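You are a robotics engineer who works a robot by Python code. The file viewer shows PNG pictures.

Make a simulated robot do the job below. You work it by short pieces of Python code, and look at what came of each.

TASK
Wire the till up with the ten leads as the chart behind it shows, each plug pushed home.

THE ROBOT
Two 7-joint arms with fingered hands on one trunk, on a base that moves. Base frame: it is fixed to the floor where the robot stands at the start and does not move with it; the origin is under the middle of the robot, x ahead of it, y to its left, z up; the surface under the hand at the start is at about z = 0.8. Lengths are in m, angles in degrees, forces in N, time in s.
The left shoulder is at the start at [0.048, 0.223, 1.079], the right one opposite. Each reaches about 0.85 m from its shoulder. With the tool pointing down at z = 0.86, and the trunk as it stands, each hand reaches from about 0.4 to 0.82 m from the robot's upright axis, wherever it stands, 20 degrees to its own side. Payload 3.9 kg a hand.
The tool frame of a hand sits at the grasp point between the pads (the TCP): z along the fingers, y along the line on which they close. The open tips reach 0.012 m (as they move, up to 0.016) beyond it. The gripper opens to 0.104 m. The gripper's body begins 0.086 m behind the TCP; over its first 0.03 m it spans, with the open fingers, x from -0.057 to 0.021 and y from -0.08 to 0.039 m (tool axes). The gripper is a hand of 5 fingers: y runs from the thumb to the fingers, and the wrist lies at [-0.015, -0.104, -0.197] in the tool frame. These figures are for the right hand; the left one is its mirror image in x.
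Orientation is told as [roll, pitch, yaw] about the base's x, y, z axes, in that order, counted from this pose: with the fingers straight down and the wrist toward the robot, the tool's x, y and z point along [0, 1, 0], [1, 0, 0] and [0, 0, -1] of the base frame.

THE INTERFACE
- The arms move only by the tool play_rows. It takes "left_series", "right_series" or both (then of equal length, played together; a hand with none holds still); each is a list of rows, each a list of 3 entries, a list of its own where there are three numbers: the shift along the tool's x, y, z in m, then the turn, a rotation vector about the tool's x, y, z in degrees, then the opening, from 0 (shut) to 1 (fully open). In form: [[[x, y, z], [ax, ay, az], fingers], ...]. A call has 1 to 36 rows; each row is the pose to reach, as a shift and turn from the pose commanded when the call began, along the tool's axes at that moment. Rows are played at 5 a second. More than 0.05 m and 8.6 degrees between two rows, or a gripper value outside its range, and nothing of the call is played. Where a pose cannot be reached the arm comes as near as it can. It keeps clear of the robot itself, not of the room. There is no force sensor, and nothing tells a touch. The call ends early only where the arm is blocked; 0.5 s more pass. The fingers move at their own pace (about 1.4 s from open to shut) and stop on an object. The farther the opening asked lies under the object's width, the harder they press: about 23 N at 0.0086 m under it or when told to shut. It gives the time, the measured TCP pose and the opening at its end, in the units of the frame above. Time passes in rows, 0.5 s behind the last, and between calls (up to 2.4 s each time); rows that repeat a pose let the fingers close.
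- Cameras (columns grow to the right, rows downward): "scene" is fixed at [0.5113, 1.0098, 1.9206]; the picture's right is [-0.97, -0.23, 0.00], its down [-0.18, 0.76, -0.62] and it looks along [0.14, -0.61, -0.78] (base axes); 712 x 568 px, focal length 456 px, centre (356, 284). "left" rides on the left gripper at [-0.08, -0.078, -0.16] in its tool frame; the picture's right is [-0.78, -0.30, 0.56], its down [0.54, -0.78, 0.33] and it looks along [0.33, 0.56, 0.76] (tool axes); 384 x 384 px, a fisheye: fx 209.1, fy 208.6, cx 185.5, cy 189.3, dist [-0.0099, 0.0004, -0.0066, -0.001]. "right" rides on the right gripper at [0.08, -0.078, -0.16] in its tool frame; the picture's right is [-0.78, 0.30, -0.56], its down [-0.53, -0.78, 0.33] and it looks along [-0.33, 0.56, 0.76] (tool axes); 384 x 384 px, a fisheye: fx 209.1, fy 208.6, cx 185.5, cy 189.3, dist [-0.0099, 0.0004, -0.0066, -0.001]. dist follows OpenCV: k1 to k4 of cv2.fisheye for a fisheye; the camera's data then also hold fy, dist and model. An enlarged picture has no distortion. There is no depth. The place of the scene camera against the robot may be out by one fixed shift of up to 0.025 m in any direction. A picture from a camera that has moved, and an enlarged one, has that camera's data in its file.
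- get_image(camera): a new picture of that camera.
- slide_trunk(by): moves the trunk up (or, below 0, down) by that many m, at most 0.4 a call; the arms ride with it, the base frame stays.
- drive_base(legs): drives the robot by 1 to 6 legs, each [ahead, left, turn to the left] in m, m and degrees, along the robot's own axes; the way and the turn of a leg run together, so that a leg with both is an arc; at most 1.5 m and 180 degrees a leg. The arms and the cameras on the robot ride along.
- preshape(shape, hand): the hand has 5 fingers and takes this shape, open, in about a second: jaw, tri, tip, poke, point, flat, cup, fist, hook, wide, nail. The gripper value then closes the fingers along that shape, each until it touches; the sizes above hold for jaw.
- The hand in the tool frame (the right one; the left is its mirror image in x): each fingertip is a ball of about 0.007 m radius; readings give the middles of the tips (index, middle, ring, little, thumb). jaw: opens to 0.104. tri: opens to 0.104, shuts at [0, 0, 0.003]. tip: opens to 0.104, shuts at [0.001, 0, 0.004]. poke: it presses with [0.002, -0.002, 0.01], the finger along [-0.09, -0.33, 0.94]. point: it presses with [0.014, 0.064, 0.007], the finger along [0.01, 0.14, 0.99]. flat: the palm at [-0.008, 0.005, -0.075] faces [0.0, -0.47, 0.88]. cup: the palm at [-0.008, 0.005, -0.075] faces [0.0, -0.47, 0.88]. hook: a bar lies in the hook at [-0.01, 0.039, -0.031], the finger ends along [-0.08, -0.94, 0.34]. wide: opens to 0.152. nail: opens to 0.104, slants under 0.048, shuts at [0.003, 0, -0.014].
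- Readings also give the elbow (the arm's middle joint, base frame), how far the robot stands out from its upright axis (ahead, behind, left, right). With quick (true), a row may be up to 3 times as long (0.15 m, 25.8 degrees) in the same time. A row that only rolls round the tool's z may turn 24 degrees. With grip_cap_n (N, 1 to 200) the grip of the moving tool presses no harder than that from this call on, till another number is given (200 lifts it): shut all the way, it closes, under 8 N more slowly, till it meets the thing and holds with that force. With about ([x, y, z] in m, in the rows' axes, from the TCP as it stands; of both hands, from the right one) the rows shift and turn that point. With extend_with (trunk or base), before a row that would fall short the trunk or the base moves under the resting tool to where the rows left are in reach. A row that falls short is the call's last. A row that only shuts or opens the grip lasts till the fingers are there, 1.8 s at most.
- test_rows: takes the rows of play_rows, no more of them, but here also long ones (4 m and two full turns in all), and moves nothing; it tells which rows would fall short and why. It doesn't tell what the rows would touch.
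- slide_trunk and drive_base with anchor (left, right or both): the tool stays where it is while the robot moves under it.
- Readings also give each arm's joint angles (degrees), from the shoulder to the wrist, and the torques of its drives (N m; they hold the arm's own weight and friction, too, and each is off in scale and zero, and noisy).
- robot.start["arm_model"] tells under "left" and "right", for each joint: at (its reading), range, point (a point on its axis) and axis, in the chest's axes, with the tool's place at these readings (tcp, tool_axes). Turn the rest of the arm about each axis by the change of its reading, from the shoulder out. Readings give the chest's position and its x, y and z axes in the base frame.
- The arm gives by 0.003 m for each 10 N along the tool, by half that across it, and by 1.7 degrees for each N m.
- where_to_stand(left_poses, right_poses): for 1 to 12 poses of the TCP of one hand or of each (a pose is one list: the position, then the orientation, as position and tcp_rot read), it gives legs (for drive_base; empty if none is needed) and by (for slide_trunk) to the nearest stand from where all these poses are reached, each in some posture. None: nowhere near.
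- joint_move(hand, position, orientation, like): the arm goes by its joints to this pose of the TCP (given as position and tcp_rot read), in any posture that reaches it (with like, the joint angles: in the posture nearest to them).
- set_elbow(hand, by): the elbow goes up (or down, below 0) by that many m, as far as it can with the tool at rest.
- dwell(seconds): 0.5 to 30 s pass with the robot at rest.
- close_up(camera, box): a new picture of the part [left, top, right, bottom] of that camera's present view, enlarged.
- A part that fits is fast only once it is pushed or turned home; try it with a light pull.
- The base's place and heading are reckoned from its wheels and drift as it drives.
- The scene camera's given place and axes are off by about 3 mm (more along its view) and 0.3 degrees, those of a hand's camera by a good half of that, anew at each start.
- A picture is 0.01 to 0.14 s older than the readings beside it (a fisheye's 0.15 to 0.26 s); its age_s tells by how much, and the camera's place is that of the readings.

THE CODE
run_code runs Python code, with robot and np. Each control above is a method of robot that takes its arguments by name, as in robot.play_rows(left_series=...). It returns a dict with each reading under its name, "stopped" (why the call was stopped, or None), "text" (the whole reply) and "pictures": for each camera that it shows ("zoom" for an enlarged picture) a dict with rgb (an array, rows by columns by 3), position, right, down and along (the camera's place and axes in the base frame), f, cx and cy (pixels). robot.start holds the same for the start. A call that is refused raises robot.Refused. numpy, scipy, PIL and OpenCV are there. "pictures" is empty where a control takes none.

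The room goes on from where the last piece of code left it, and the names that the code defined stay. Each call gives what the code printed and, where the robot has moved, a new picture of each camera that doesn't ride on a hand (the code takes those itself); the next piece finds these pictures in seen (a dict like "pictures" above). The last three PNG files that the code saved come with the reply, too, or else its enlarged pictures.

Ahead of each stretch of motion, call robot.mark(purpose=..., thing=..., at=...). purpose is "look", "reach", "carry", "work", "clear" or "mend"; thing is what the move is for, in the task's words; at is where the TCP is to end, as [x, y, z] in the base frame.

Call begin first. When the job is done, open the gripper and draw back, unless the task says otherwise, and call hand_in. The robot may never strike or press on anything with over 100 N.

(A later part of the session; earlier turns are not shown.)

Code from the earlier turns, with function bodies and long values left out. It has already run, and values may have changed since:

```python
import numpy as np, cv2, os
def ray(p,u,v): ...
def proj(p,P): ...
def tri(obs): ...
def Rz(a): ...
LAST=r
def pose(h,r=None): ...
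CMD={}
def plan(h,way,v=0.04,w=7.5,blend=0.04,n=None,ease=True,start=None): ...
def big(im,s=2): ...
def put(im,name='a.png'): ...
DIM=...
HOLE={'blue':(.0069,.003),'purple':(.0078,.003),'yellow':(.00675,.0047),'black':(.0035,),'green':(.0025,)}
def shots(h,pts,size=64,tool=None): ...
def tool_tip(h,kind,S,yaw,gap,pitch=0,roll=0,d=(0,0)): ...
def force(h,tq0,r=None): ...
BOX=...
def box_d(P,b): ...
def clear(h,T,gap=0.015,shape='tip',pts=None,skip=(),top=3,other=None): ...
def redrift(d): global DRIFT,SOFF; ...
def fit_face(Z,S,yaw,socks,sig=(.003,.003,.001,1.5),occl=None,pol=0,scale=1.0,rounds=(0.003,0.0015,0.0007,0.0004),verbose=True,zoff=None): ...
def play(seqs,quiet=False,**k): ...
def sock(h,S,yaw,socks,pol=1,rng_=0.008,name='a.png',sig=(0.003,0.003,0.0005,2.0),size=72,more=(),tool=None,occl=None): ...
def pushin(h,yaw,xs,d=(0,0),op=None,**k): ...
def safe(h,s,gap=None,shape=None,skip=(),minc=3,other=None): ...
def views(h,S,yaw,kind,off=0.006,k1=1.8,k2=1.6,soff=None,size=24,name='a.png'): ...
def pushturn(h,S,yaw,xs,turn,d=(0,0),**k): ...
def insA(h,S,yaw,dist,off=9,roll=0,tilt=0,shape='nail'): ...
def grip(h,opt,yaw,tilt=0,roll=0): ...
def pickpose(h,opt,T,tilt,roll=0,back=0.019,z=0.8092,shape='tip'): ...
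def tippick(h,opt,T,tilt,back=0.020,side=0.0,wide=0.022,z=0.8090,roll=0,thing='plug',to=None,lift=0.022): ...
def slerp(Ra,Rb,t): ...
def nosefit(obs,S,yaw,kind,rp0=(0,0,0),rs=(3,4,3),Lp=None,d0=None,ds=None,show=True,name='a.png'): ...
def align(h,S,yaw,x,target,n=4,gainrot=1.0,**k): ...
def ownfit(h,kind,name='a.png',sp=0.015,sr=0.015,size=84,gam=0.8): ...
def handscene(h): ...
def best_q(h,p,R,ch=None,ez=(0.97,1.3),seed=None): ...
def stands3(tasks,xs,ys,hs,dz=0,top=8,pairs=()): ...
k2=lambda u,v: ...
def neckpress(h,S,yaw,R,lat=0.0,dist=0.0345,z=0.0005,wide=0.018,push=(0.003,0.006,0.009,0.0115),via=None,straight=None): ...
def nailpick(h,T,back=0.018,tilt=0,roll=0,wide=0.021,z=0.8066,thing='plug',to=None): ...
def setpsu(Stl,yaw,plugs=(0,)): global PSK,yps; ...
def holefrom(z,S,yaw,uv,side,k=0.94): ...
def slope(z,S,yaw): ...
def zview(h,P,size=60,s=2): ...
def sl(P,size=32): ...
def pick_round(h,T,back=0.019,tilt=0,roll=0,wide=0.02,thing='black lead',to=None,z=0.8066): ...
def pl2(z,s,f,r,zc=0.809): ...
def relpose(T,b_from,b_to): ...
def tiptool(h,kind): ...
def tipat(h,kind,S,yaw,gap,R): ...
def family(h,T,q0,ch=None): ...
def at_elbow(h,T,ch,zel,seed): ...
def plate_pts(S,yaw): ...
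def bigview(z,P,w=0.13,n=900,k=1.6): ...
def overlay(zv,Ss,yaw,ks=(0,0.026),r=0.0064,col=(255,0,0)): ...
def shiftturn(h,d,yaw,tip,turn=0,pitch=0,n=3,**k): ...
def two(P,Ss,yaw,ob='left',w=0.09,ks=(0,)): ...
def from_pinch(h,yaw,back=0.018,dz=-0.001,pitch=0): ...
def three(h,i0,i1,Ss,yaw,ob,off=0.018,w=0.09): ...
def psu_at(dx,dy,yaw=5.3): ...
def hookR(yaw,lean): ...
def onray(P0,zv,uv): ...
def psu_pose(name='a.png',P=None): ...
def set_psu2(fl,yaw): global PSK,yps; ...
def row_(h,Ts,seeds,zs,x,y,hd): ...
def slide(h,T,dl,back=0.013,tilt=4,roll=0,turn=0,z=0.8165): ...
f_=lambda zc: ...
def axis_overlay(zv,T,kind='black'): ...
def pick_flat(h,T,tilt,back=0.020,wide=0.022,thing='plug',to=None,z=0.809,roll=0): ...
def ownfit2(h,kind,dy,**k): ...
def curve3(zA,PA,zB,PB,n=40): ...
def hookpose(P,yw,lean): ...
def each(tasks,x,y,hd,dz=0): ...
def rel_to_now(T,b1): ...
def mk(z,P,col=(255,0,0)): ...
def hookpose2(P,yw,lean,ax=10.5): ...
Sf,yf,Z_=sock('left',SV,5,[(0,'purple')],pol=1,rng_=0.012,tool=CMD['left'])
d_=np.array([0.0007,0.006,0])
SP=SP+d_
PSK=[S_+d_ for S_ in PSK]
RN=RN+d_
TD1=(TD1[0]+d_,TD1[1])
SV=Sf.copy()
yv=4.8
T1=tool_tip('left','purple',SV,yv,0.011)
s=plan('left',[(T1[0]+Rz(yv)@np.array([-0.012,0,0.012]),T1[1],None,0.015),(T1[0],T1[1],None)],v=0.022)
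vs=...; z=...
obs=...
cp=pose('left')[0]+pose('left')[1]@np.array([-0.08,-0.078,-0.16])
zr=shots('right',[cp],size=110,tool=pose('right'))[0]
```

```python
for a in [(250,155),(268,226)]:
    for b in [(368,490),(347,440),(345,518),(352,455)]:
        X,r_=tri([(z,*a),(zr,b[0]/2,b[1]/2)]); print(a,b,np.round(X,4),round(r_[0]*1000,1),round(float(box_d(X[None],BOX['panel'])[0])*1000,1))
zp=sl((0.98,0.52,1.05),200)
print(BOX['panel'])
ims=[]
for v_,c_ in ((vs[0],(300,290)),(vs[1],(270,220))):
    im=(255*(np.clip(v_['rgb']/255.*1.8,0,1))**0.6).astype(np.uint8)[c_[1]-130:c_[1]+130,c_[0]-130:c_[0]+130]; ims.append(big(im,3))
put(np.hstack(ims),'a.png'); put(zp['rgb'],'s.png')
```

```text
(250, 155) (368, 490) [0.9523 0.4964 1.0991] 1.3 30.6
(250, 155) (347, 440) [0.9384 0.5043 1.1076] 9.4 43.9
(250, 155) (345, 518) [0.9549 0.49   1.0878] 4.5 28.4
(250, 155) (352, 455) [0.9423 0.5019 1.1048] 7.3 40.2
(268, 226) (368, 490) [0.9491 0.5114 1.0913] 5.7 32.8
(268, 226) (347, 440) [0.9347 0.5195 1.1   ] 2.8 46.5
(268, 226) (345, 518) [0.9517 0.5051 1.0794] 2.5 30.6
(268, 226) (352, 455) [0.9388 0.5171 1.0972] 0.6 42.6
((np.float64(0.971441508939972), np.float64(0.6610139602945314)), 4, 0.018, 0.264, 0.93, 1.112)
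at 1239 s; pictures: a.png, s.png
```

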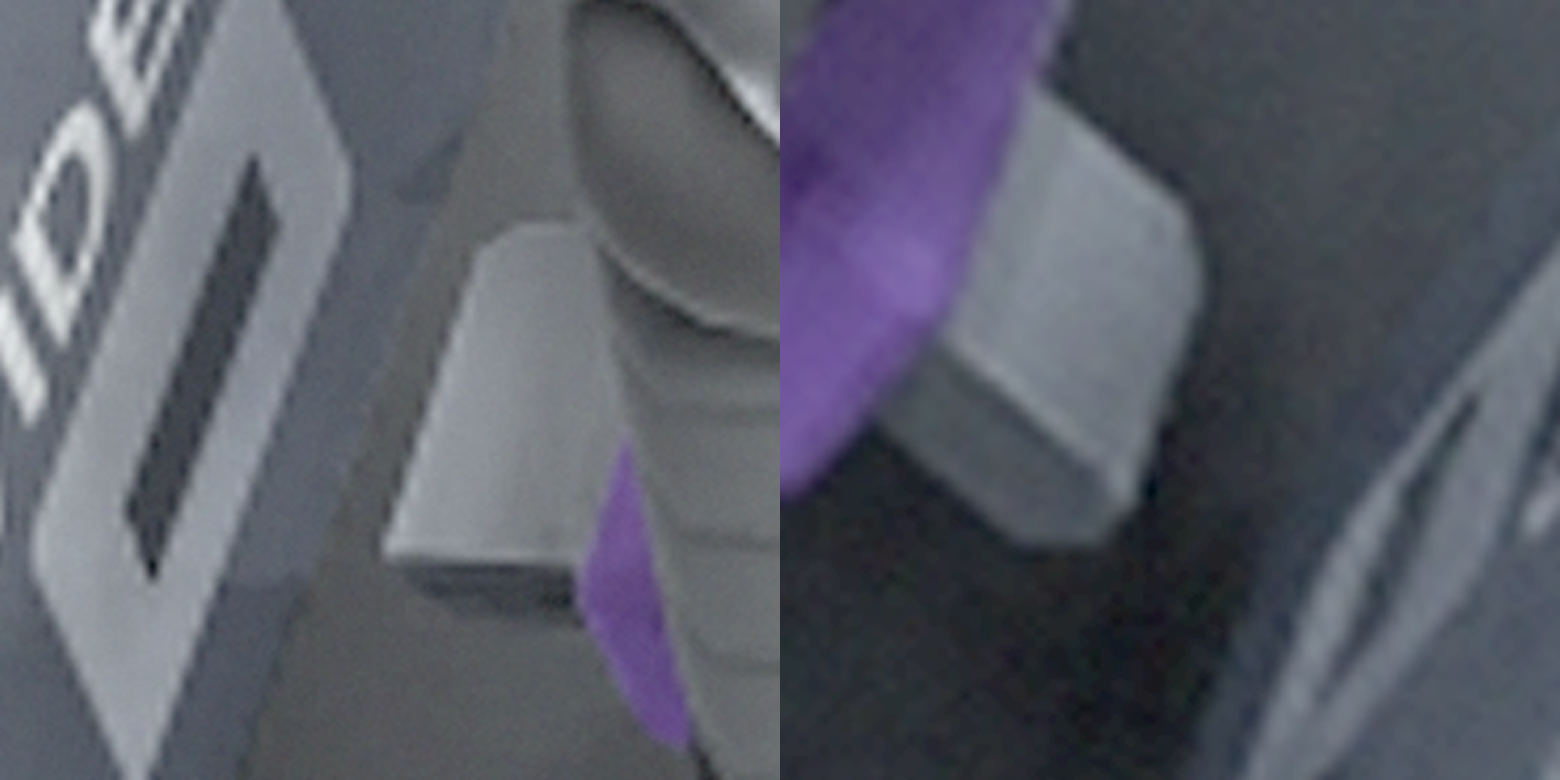

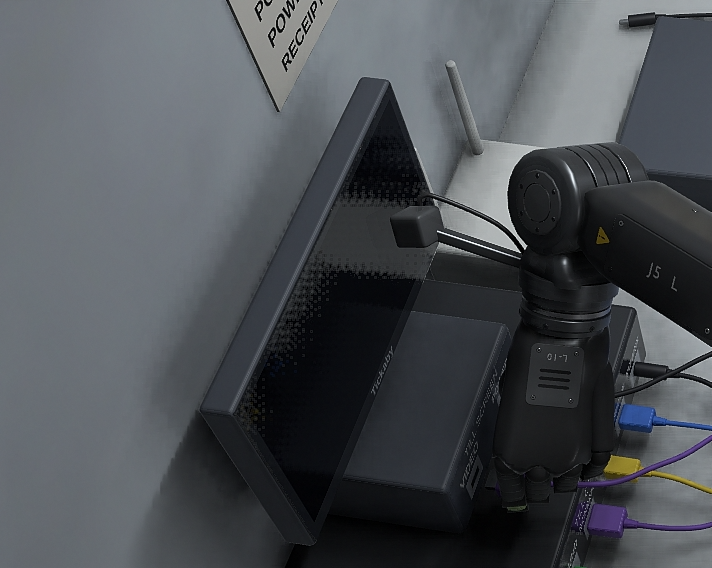

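```python
def holeuv(v,S,yaw,kind,uv0,pol=1):
    d=ray(v,*uv0); c_=np.array(v['position']); X=c_+d*np.linalg.norm(S-c_)
    v2=dict(v); v2['rgb']=(255*(np.clip(v['rgb']/255.*1.5,0,1))**0.6).astype(np.uint8)
    Sf_,yf_=fit_face([v2],X,yaw,[(0,kind)],pol=pol,sig=(0.002,0.002,0.0003,0.3))
    return proj(v,Sf_)
h0=holeuv(vs[0],SV,yv,'purple',(237.7,282)); h1=holeuv(vs[1],SV,yv,'purple',(349,272)); print(h0,h1)
obs=[(vs[0],h0,[((1,-1,1),(343.3,235.3)),((1,1,1),(308.3,346.7)),((1,1,-1),(316.7,362.3))]),
     (vs[1],h1,[((0,1,1),(226.7,119.3)),((1,1,1),(275,160)),((1,-1,1),(248.3,249.3)),((0,-1,1),(195,201.7)),((1,-1,-1),(220,271)),((0,-1,-1),(171.7,230))])]
x=nosefit(obs,SV,yv,'purple',rp0=(0,0,0),rs=(2,3,2),Lp=0.0075)
```

```text
face [0.912  0.5646 0.8938] yaw 4.6 moved mm [0.4 0.1 0. ] n 222 rms 0.10
face [0.9068 0.5676 0.8971] yaw 5.2 moved mm [ 0.  -0.5  0. ] n 203 rms 0.09
[234.3787 281.9211] [347.6461 274.5471]
prism front (in,left,up) mm [-11.1  -0.2  -1.6] rpy [2.5 2.7 1.3] +- [0.1 0.1 0.1 0.9 1.2 0.6] dims [7.  7.1 2.1] rms px 2.5
at 1239 s; pictures: a.png
```

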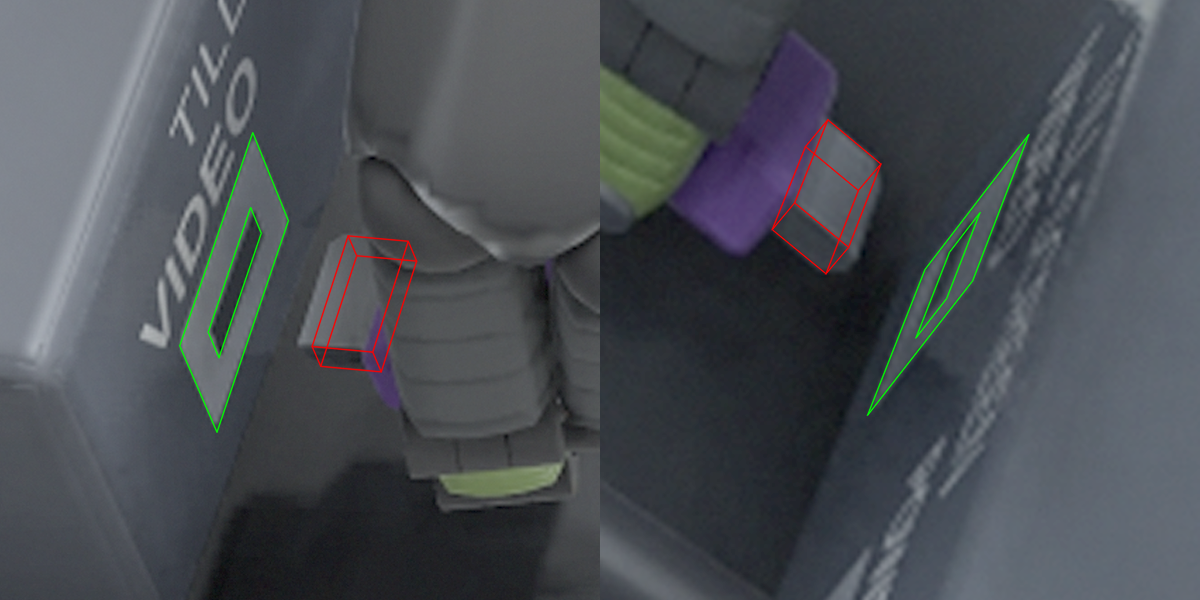

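```python
align('left',SV,yv,x,target=(-4.2,0,0.1),n=3,gainrot=0.5,quiet=True)
vs=views('left',SV,yv,'purple',k1=2.2,k2=2.2,name='v.png')
def crop3(vs,cs=((280,290),(310,250)),name='a.png',k=1.8):
    ims=[]
    for v_,c_ in zip(vs,cs):
        im=(255*(np.clip(v_['rgb']/255.*k,0,1))**0.6).astype(np.uint8)[c_[1]-130:c_[1]+130,c_[0]-130:c_[0]+130]; ims.append(big(im,3))
    put(np.hstack(ims),name)
    return lambda i,u,v:(cs[i][0]-130+(u-780*i-1)/3,cs[i][1]-130+(v-1)/3)
U=crop3(vs)
```

```text
at 1240 s; pictures: scene, v.png, a.png
```

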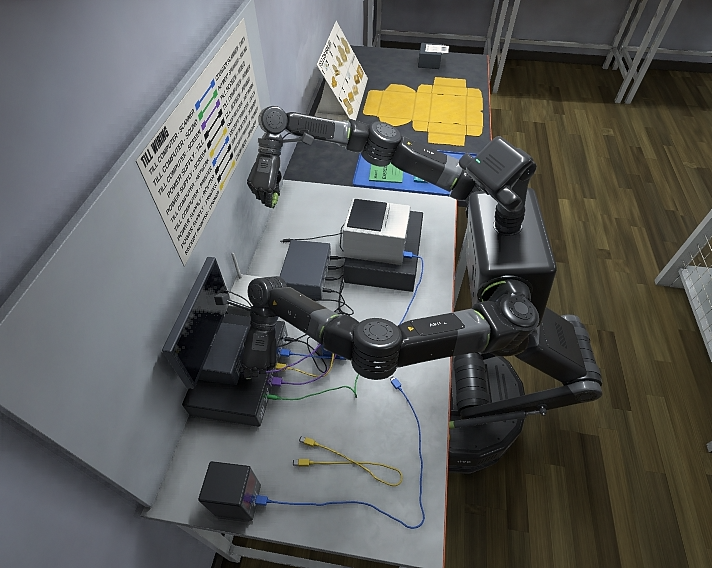

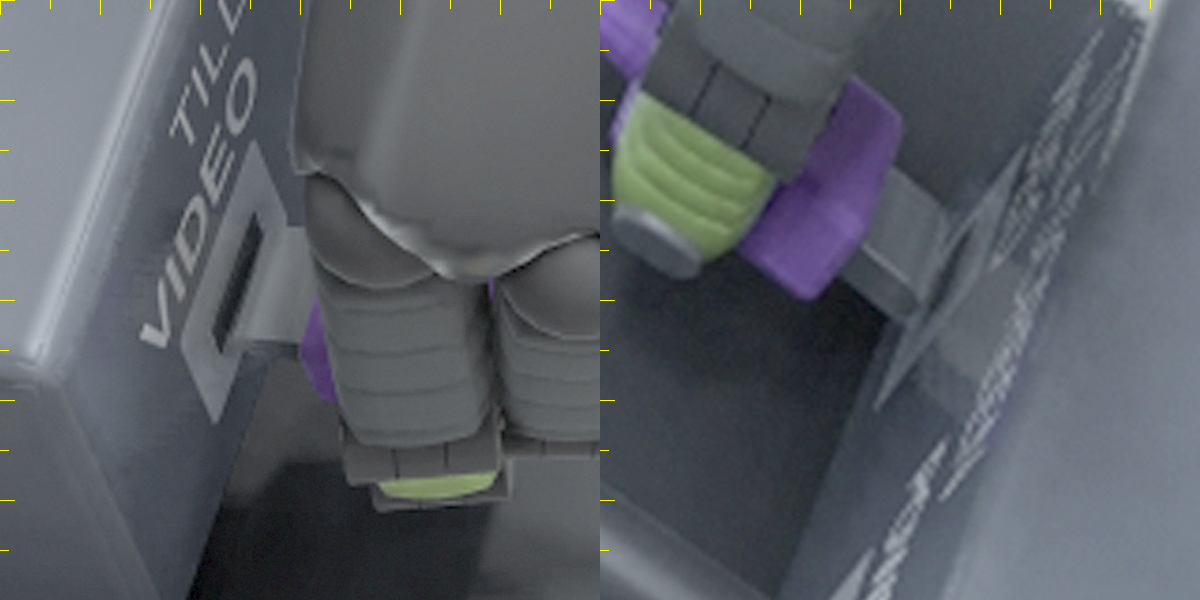

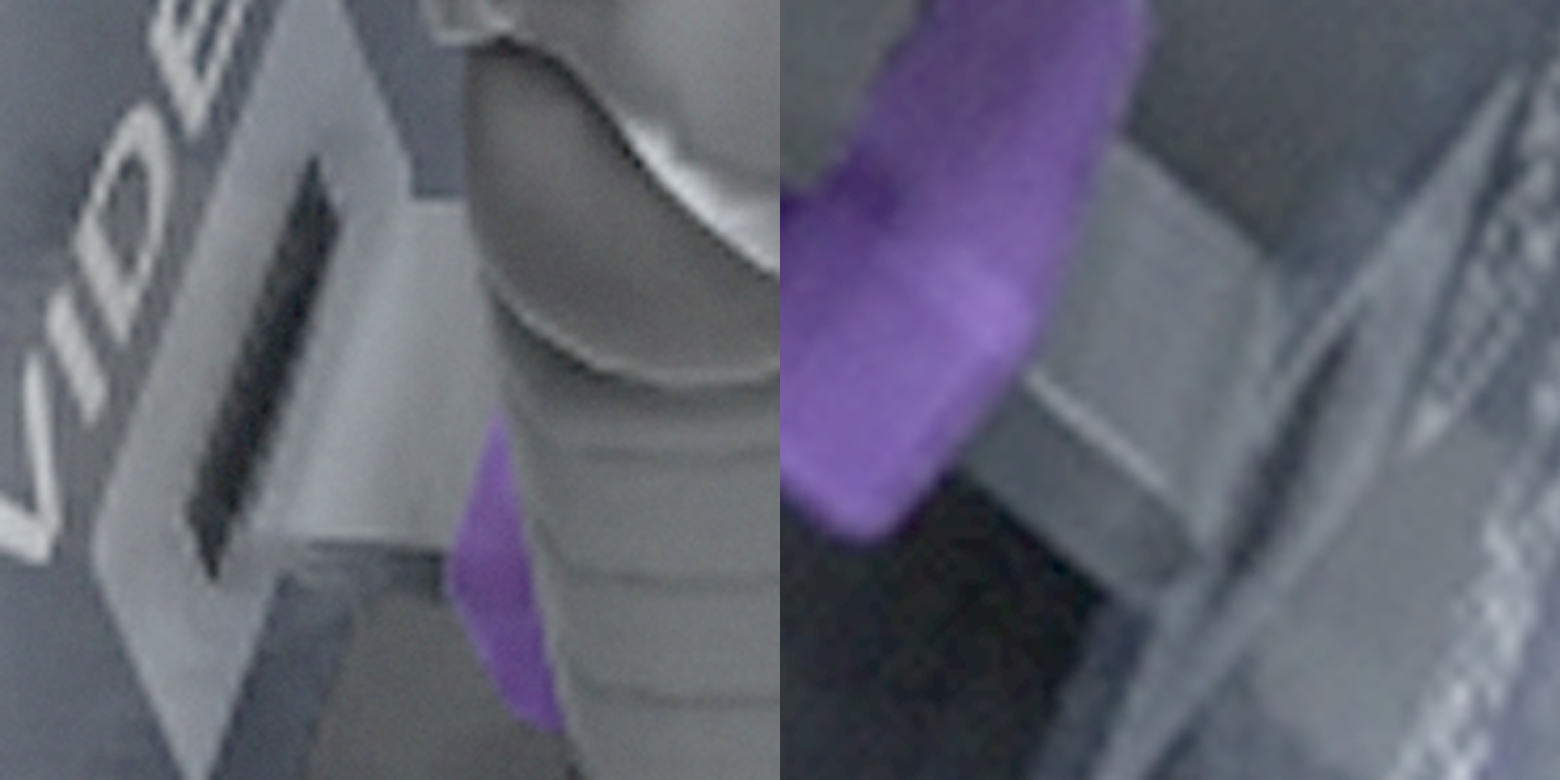

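```python
h0=holeuv(vs[0],SV,yv,'purple',h0); h1=holeuv(vs[1],SV,yv,'purple',h1); print(h0,h1)
# shift of the plug between the two looks: scene (-62.5,-7), right (+69,+44)
obs=[(vs[0],h0,[((1,-1,1),(343.3-62.5,235.3-8)),((1,1,1),(308.3-62.5,346.7-7)),((1,1,-1),(316.7-62.5,362.3-7))]),
     (vs[1],h1,[((0,1,1),U(1,1118,138)),((1,1,1),U(1,1262,255)),((1,-1,1),U(1,1175,508)),((0,-1,1),U(1,1025,376)),((1,-1,-1),U(1,1108,590)),((0,-1,-1),U(1,955,468))])]
x=nosefit(obs,SV,yv,'purple',rp0=(0,0,0),rs=(2,3,2),Lp=0.0075)
```

```text
face [0.912  0.5646 0.8939] yaw 4.6 moved mm [ 0.1 -0.   0. ] n 191 rms 0.11
face [0.9071 0.568  0.8969] yaw 5.1 moved mm [ 0.3 -0.1  0. ] n 190 rms 0.10
[234.3011 281.7263] [349.6806 276.5202]
prism front (in,left,up) mm [-3.7  0.1 -1.1] rpy [1.2 1.4 1.3] +- [0.1 0.1 0.1 0.9 1.2 0.6] dims [6.6 7.  2.2] rms px 1.1
at 1240 s; pictures: a.png
```

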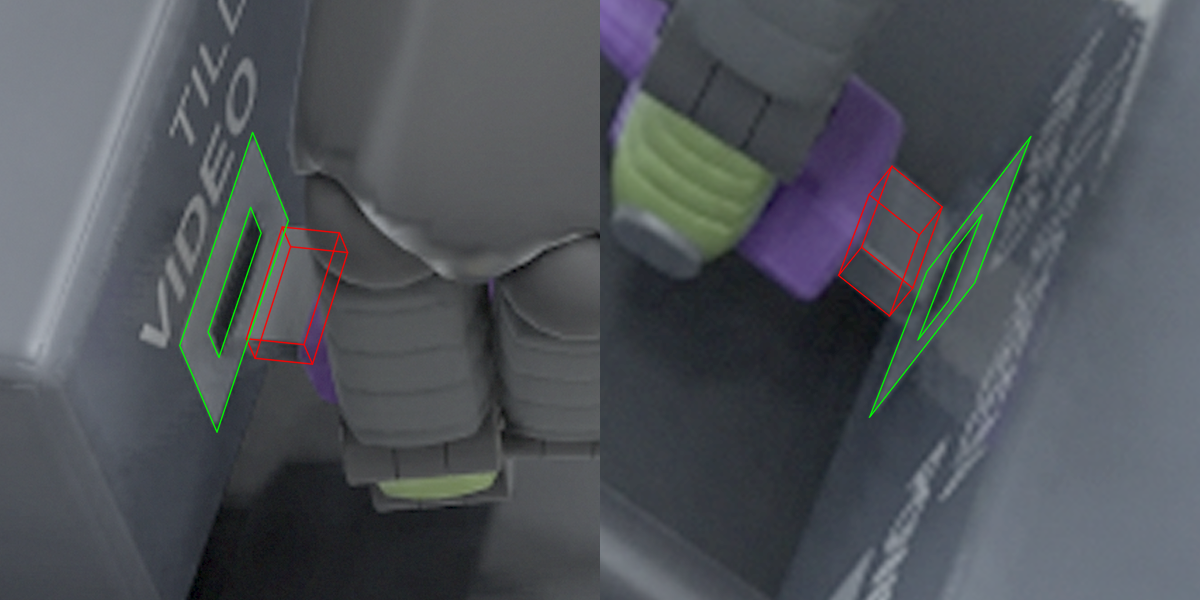

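```python
lag=Rz(yv).T@(pose('left')[0]-CMD['left'][0]); print(lag*1000)
robot.mark(purpose='work',thing='purple plug into screen VIDEO',at=[0.893,0.564,0.898])
pushin('left',yv,[0.0005,0.0015,0.003,0.005,0.007,0.0085],d=(0,0.0007))
vs=views('left',SV,yv,'purple',k1=2.2,k2=2.2,name='v.png')
```

```text
[-0.3237 -0.4879  0.4144]
force [ 5.5 -1.8 -1.2] moved mm [5.7 1.4 1.7] lag mm [-3.1  0.9  1.4] tips [-0.0002, 0.0132, 0.0044] [0.0057, -0.0164, 0.002]
at 1242 s; pictures: scene, v.png
```

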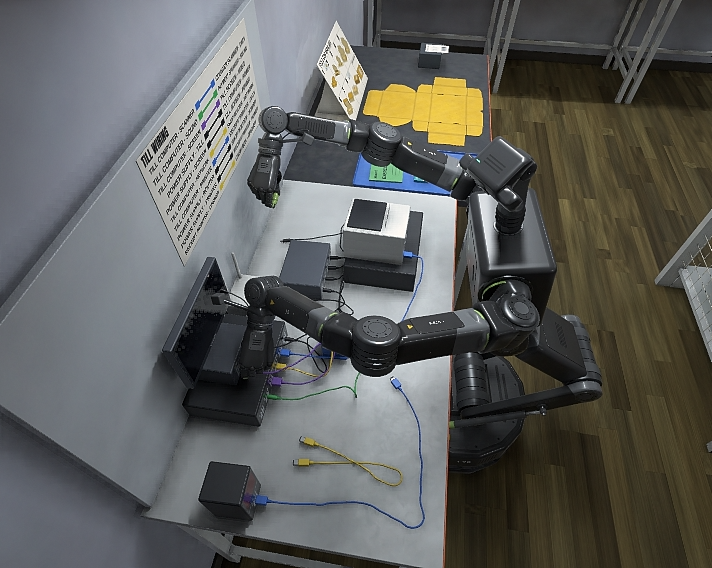

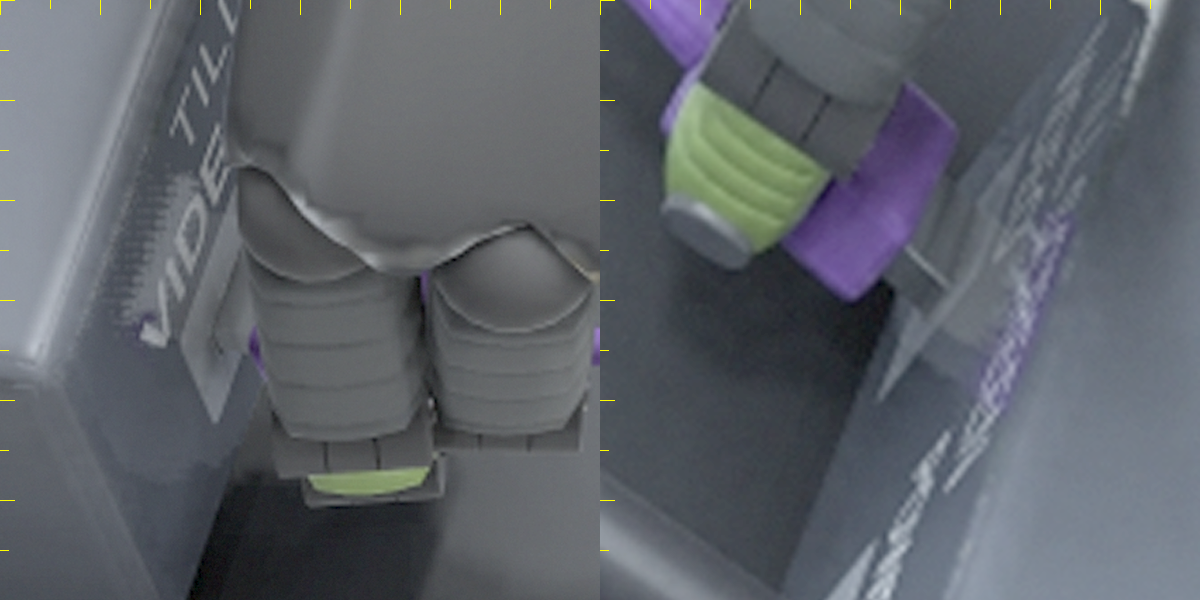

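```python
pushturn('left',SV,yv,[0.001,0.003,0.005,0.007],2.0,d=(-0.0004,-0.0013))
vs=views('left',SV,yv,'purple',k1=2.2,k2=2.2,name='v.png'); print(clear('left',pose('left'),0.014,'tip'))
```

```text
force [ 8.  -2.1 -1.9] moved mm [ 5.1  1.  -1.7] lag mm [-4.9  3.2  1. ] tips [-0.0014, 0.0133, 0.0044] [0.0072, -0.0136, 0.0009]
[(2.8, 'panel', 'cam'), (5.2, 'scrbase', 'thumb'), (19.4, 'comp', 'index')]
at 1244 s; pictures: scene, v.png
```

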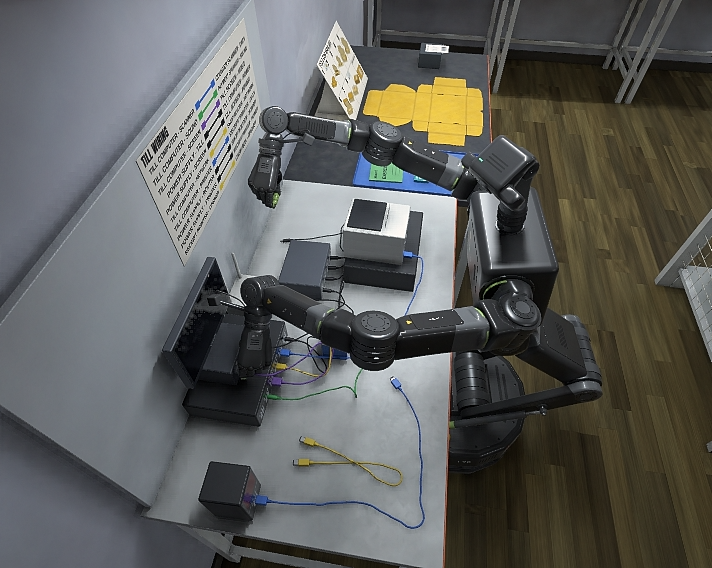

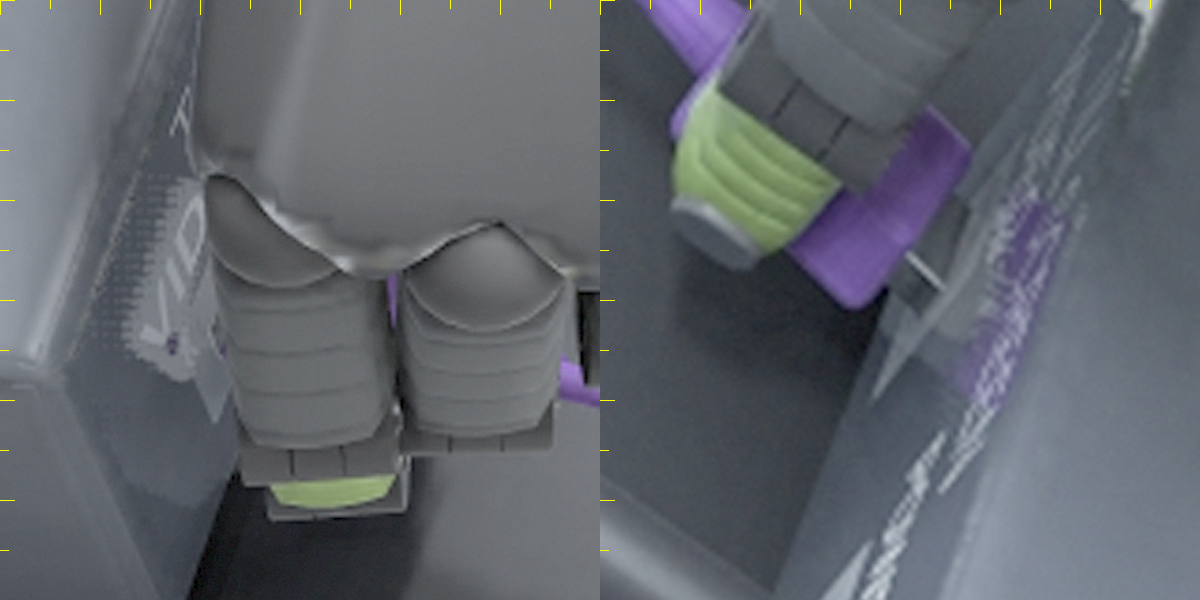

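```python
T=ownfit('left','purple',name='o.png')
tq0=np.array(LAST['left_joint torques']); p0=pose('left')[0].copy(); p,R=CMD['left']; Q=Rz(yv)
play({'left':[(p+Q@np.array([a,b,0]),R,0.0) for a,b in [(-0.0015,-0.001),(-0.0025,-0.0025),(-0.0025,-0.004)]]},quiet=True)
print('force',np.round(Q.T@force('left',tq0),1),'moved',np.round(Q.T@(pose('left')[0]-p0)*1000,1),'lag',np.round(Q.T@(pose('left')[0]-CMD['left'][0])*1000,1),LAST['left_fingertips'][0],LAST['left_fingertips'][4])
vs=views('left',SV,yv,'purple',k1=2.2,k2=2.2,name='v.png')
```

```text
purple front [0.9096 0.5629 0.8944] rpy [-0.9 -1.4 -5.9] (145, 0.24) pinch in plug frame [-15.6  -0.    2. ]
force [-0.5  1.2  1. ] moved [-1.7 -5.1 -0.5] lag [-4.1  2.1  0.5] [-0.001, 0.014, 0.004] [0.0034, -0.0138, 0.0024]
at 1244 s; pictures: scene, o.png, v.png
```

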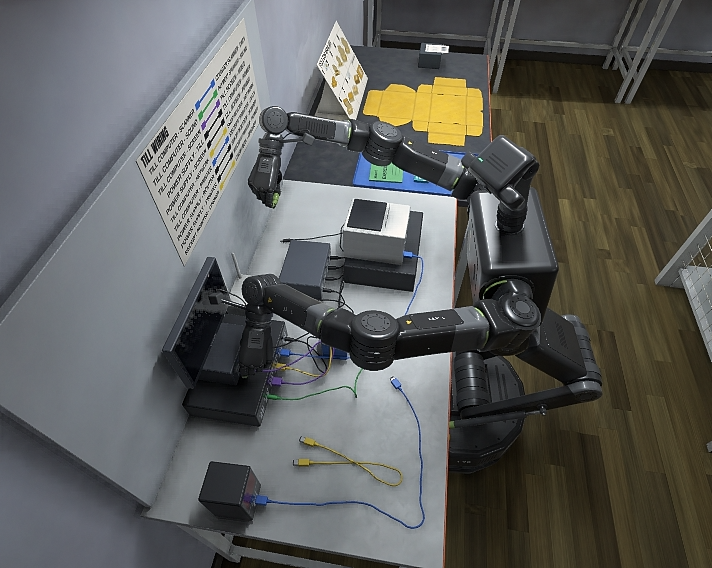

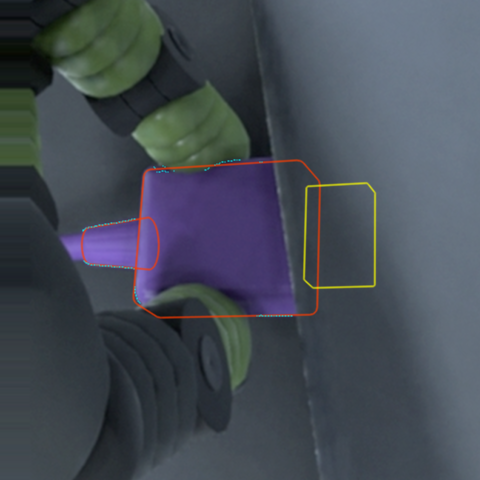

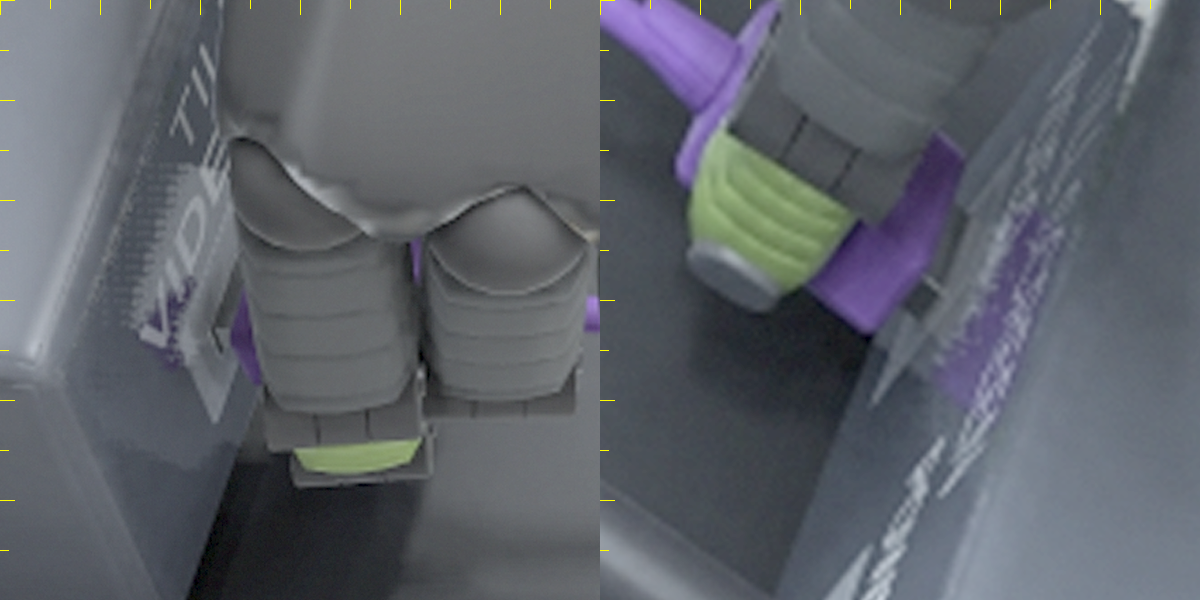

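```python
pushturn('left',SV,yv,[0.0012,0.0024,0.0036],0.8,d=(-0.0004,0))
vs=views('left',SV,yv,'purple',k1=2.2,k2=2.2,name='v.png')
```

```text
force [2.2 0.2 0.5] moved mm [ 2.3 -0.5  0.5] lag mm [-5.5  2.3  1. ] tips [-0.001, 0.014, 0.004] [0.0033, -0.0151, 0.0022]
at 1245 s; pictures: scene, v.png
```

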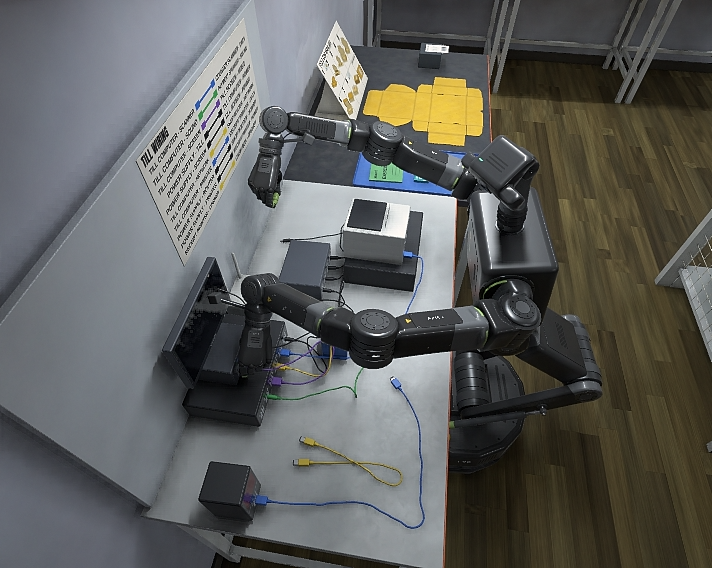

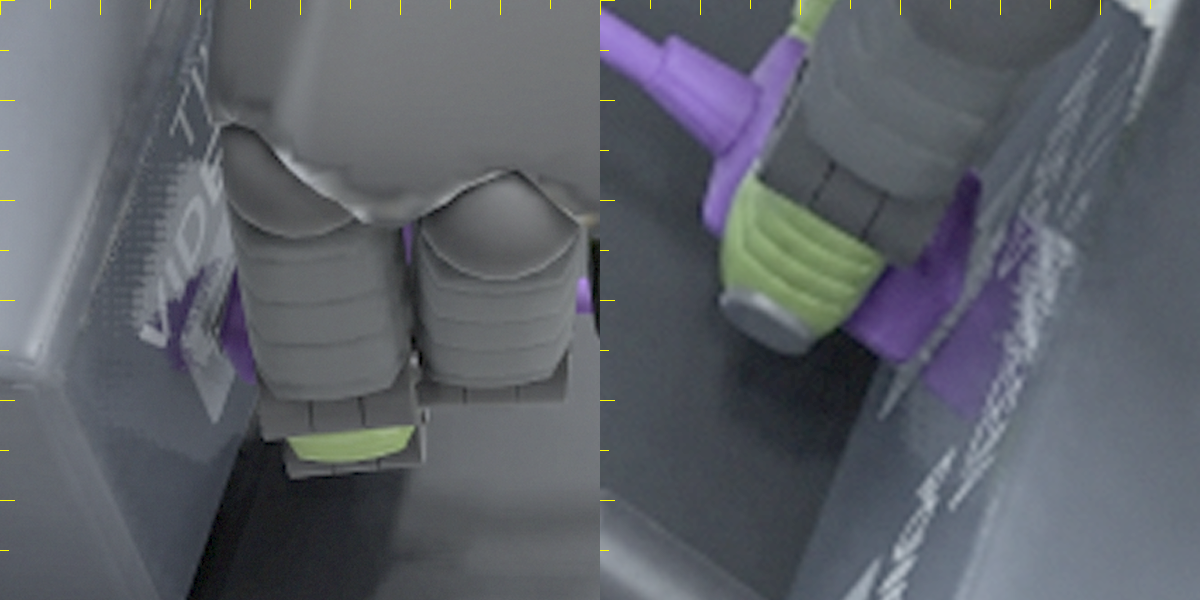

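```python
pushturn('left',SV,yv,[0.001,0.002],0.0,d=(0.0012,-0.0003))
vs=views('left',SV,yv,'purple',k1=2.2,k2=2.2,name='v.png')
```

```text
force [ 2.3  0.3 -0.4] moved mm [ 1.3  0.9 -0.8] lag mm [-6.2  2.   0.5] tips [-0.001, 0.014, 0.004] [0.0035, -0.0142, 0.002]
at 1246 s; pictures: scene, v.png
```

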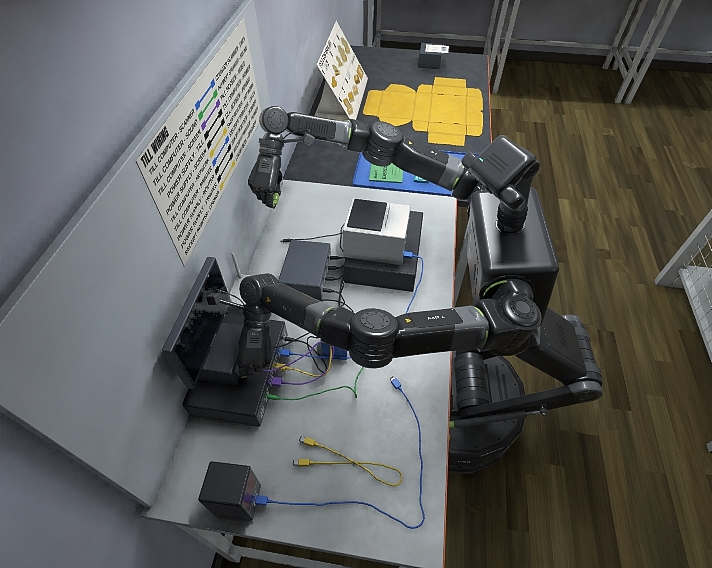

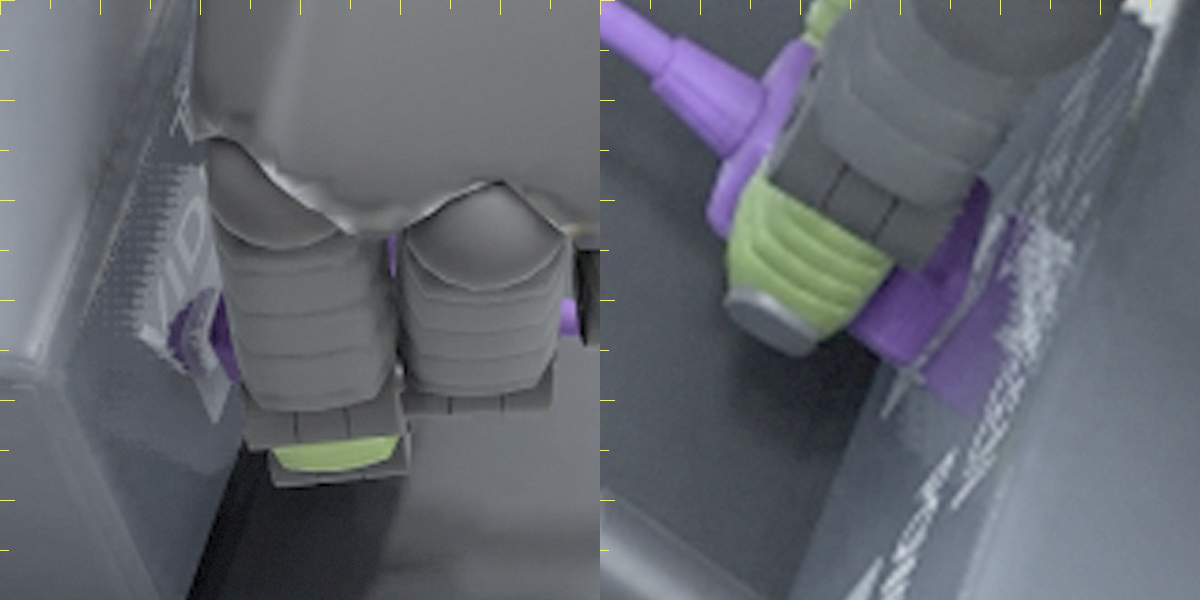

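```python
def flush_ov(vs,hs,S,yaw,kind,cs=((280,290),(310,250)),k=1.8,name='a.png',gaps=(0,)):
    D=DIM[kind]; Q=Rz(yaw); ims=[]
    for v_,hh,c_ in zip(vs,hs,cs):
        im=big((255*(np.clip(v_['rgb']/255.*k,0,1))**0.6).astype(np.uint8)[c_[1]-130:c_[1]+130,c_[0]-130:c_[0]+130],3)
        for g_,col in zip(gaps,[(255,255,0),(255,0,0)]):
          for e in (0,D['L']):
            P=np.array([S+Q@np.array([-g_-e,a*D['w'],b*D['h']]) for a,b in [(1,1),(-1,1),(-1,-1),(1,-1)]])
            uv=(proj(v_,P)-proj(v_,S)+np.array(hh)-np.array(c_)+130)*3+1
            cv2.polylines(im,[np.round(uv*8).astype(np.int32)],True,col,1,cv2.LINE_AA,3)
        ims.append(im)
    put(np.hstack(ims),name)
flush_ov(vs,[h0,h1+np.array([5,10])],SV,yv,'purple',cs=((280,290),(260,250)))
```

```text
at 1246 s; pictures: a.png
```

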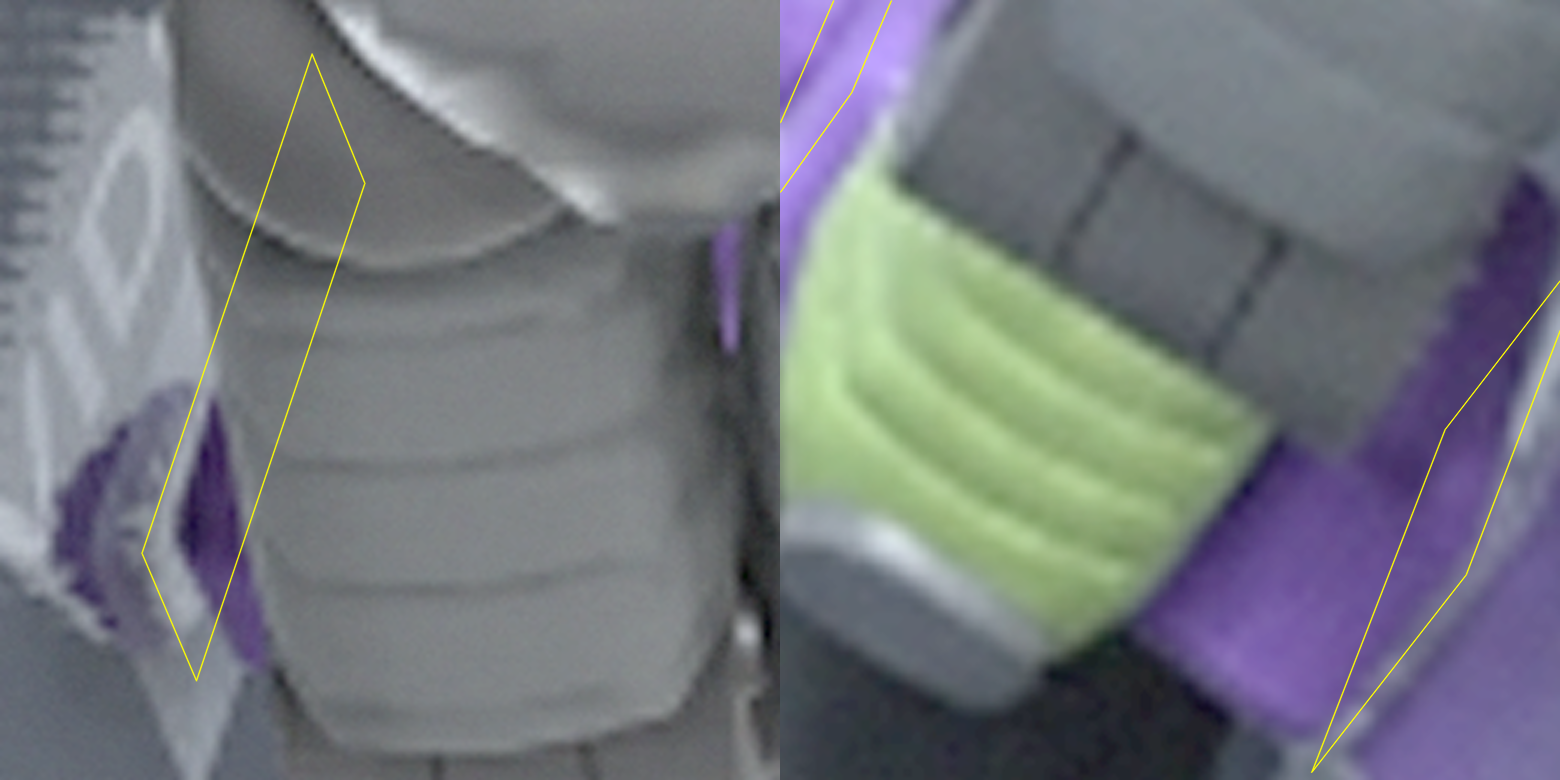

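```python
pushturn('left',SV,yv,[0.001,0.0018],0.0,d=(0.0011,0))
vs=views('left',SV,yv,'purple',k1=2.2,k2=2.2,name='v.png')
h0n=holeuv(vs[0],SV,yv,'purple',h0); print(h0,h0n)
flush_ov(vs,[h0,h1+np.array([5,10])],SV,yv,'purple',cs=((280,290),(290,280)))
```

```text
force [-1.8 -0.1  0.1] moved mm [2.3 1.8 0.7] lag mm [-5.7  2.7  1.2] tips [0.0, 0.0138, 0.0052] [0.0079, -0.0143, 0.0019]
face [0.9134 0.5632 0.894 ] yaw 4.8 moved mm [ 1.5 -1.4  0. ] n 39 rms 0.10
[234.3011 281.7263] [227.3599 267.6548]
at 1247 s; pictures: scene, v.png, a.png
```

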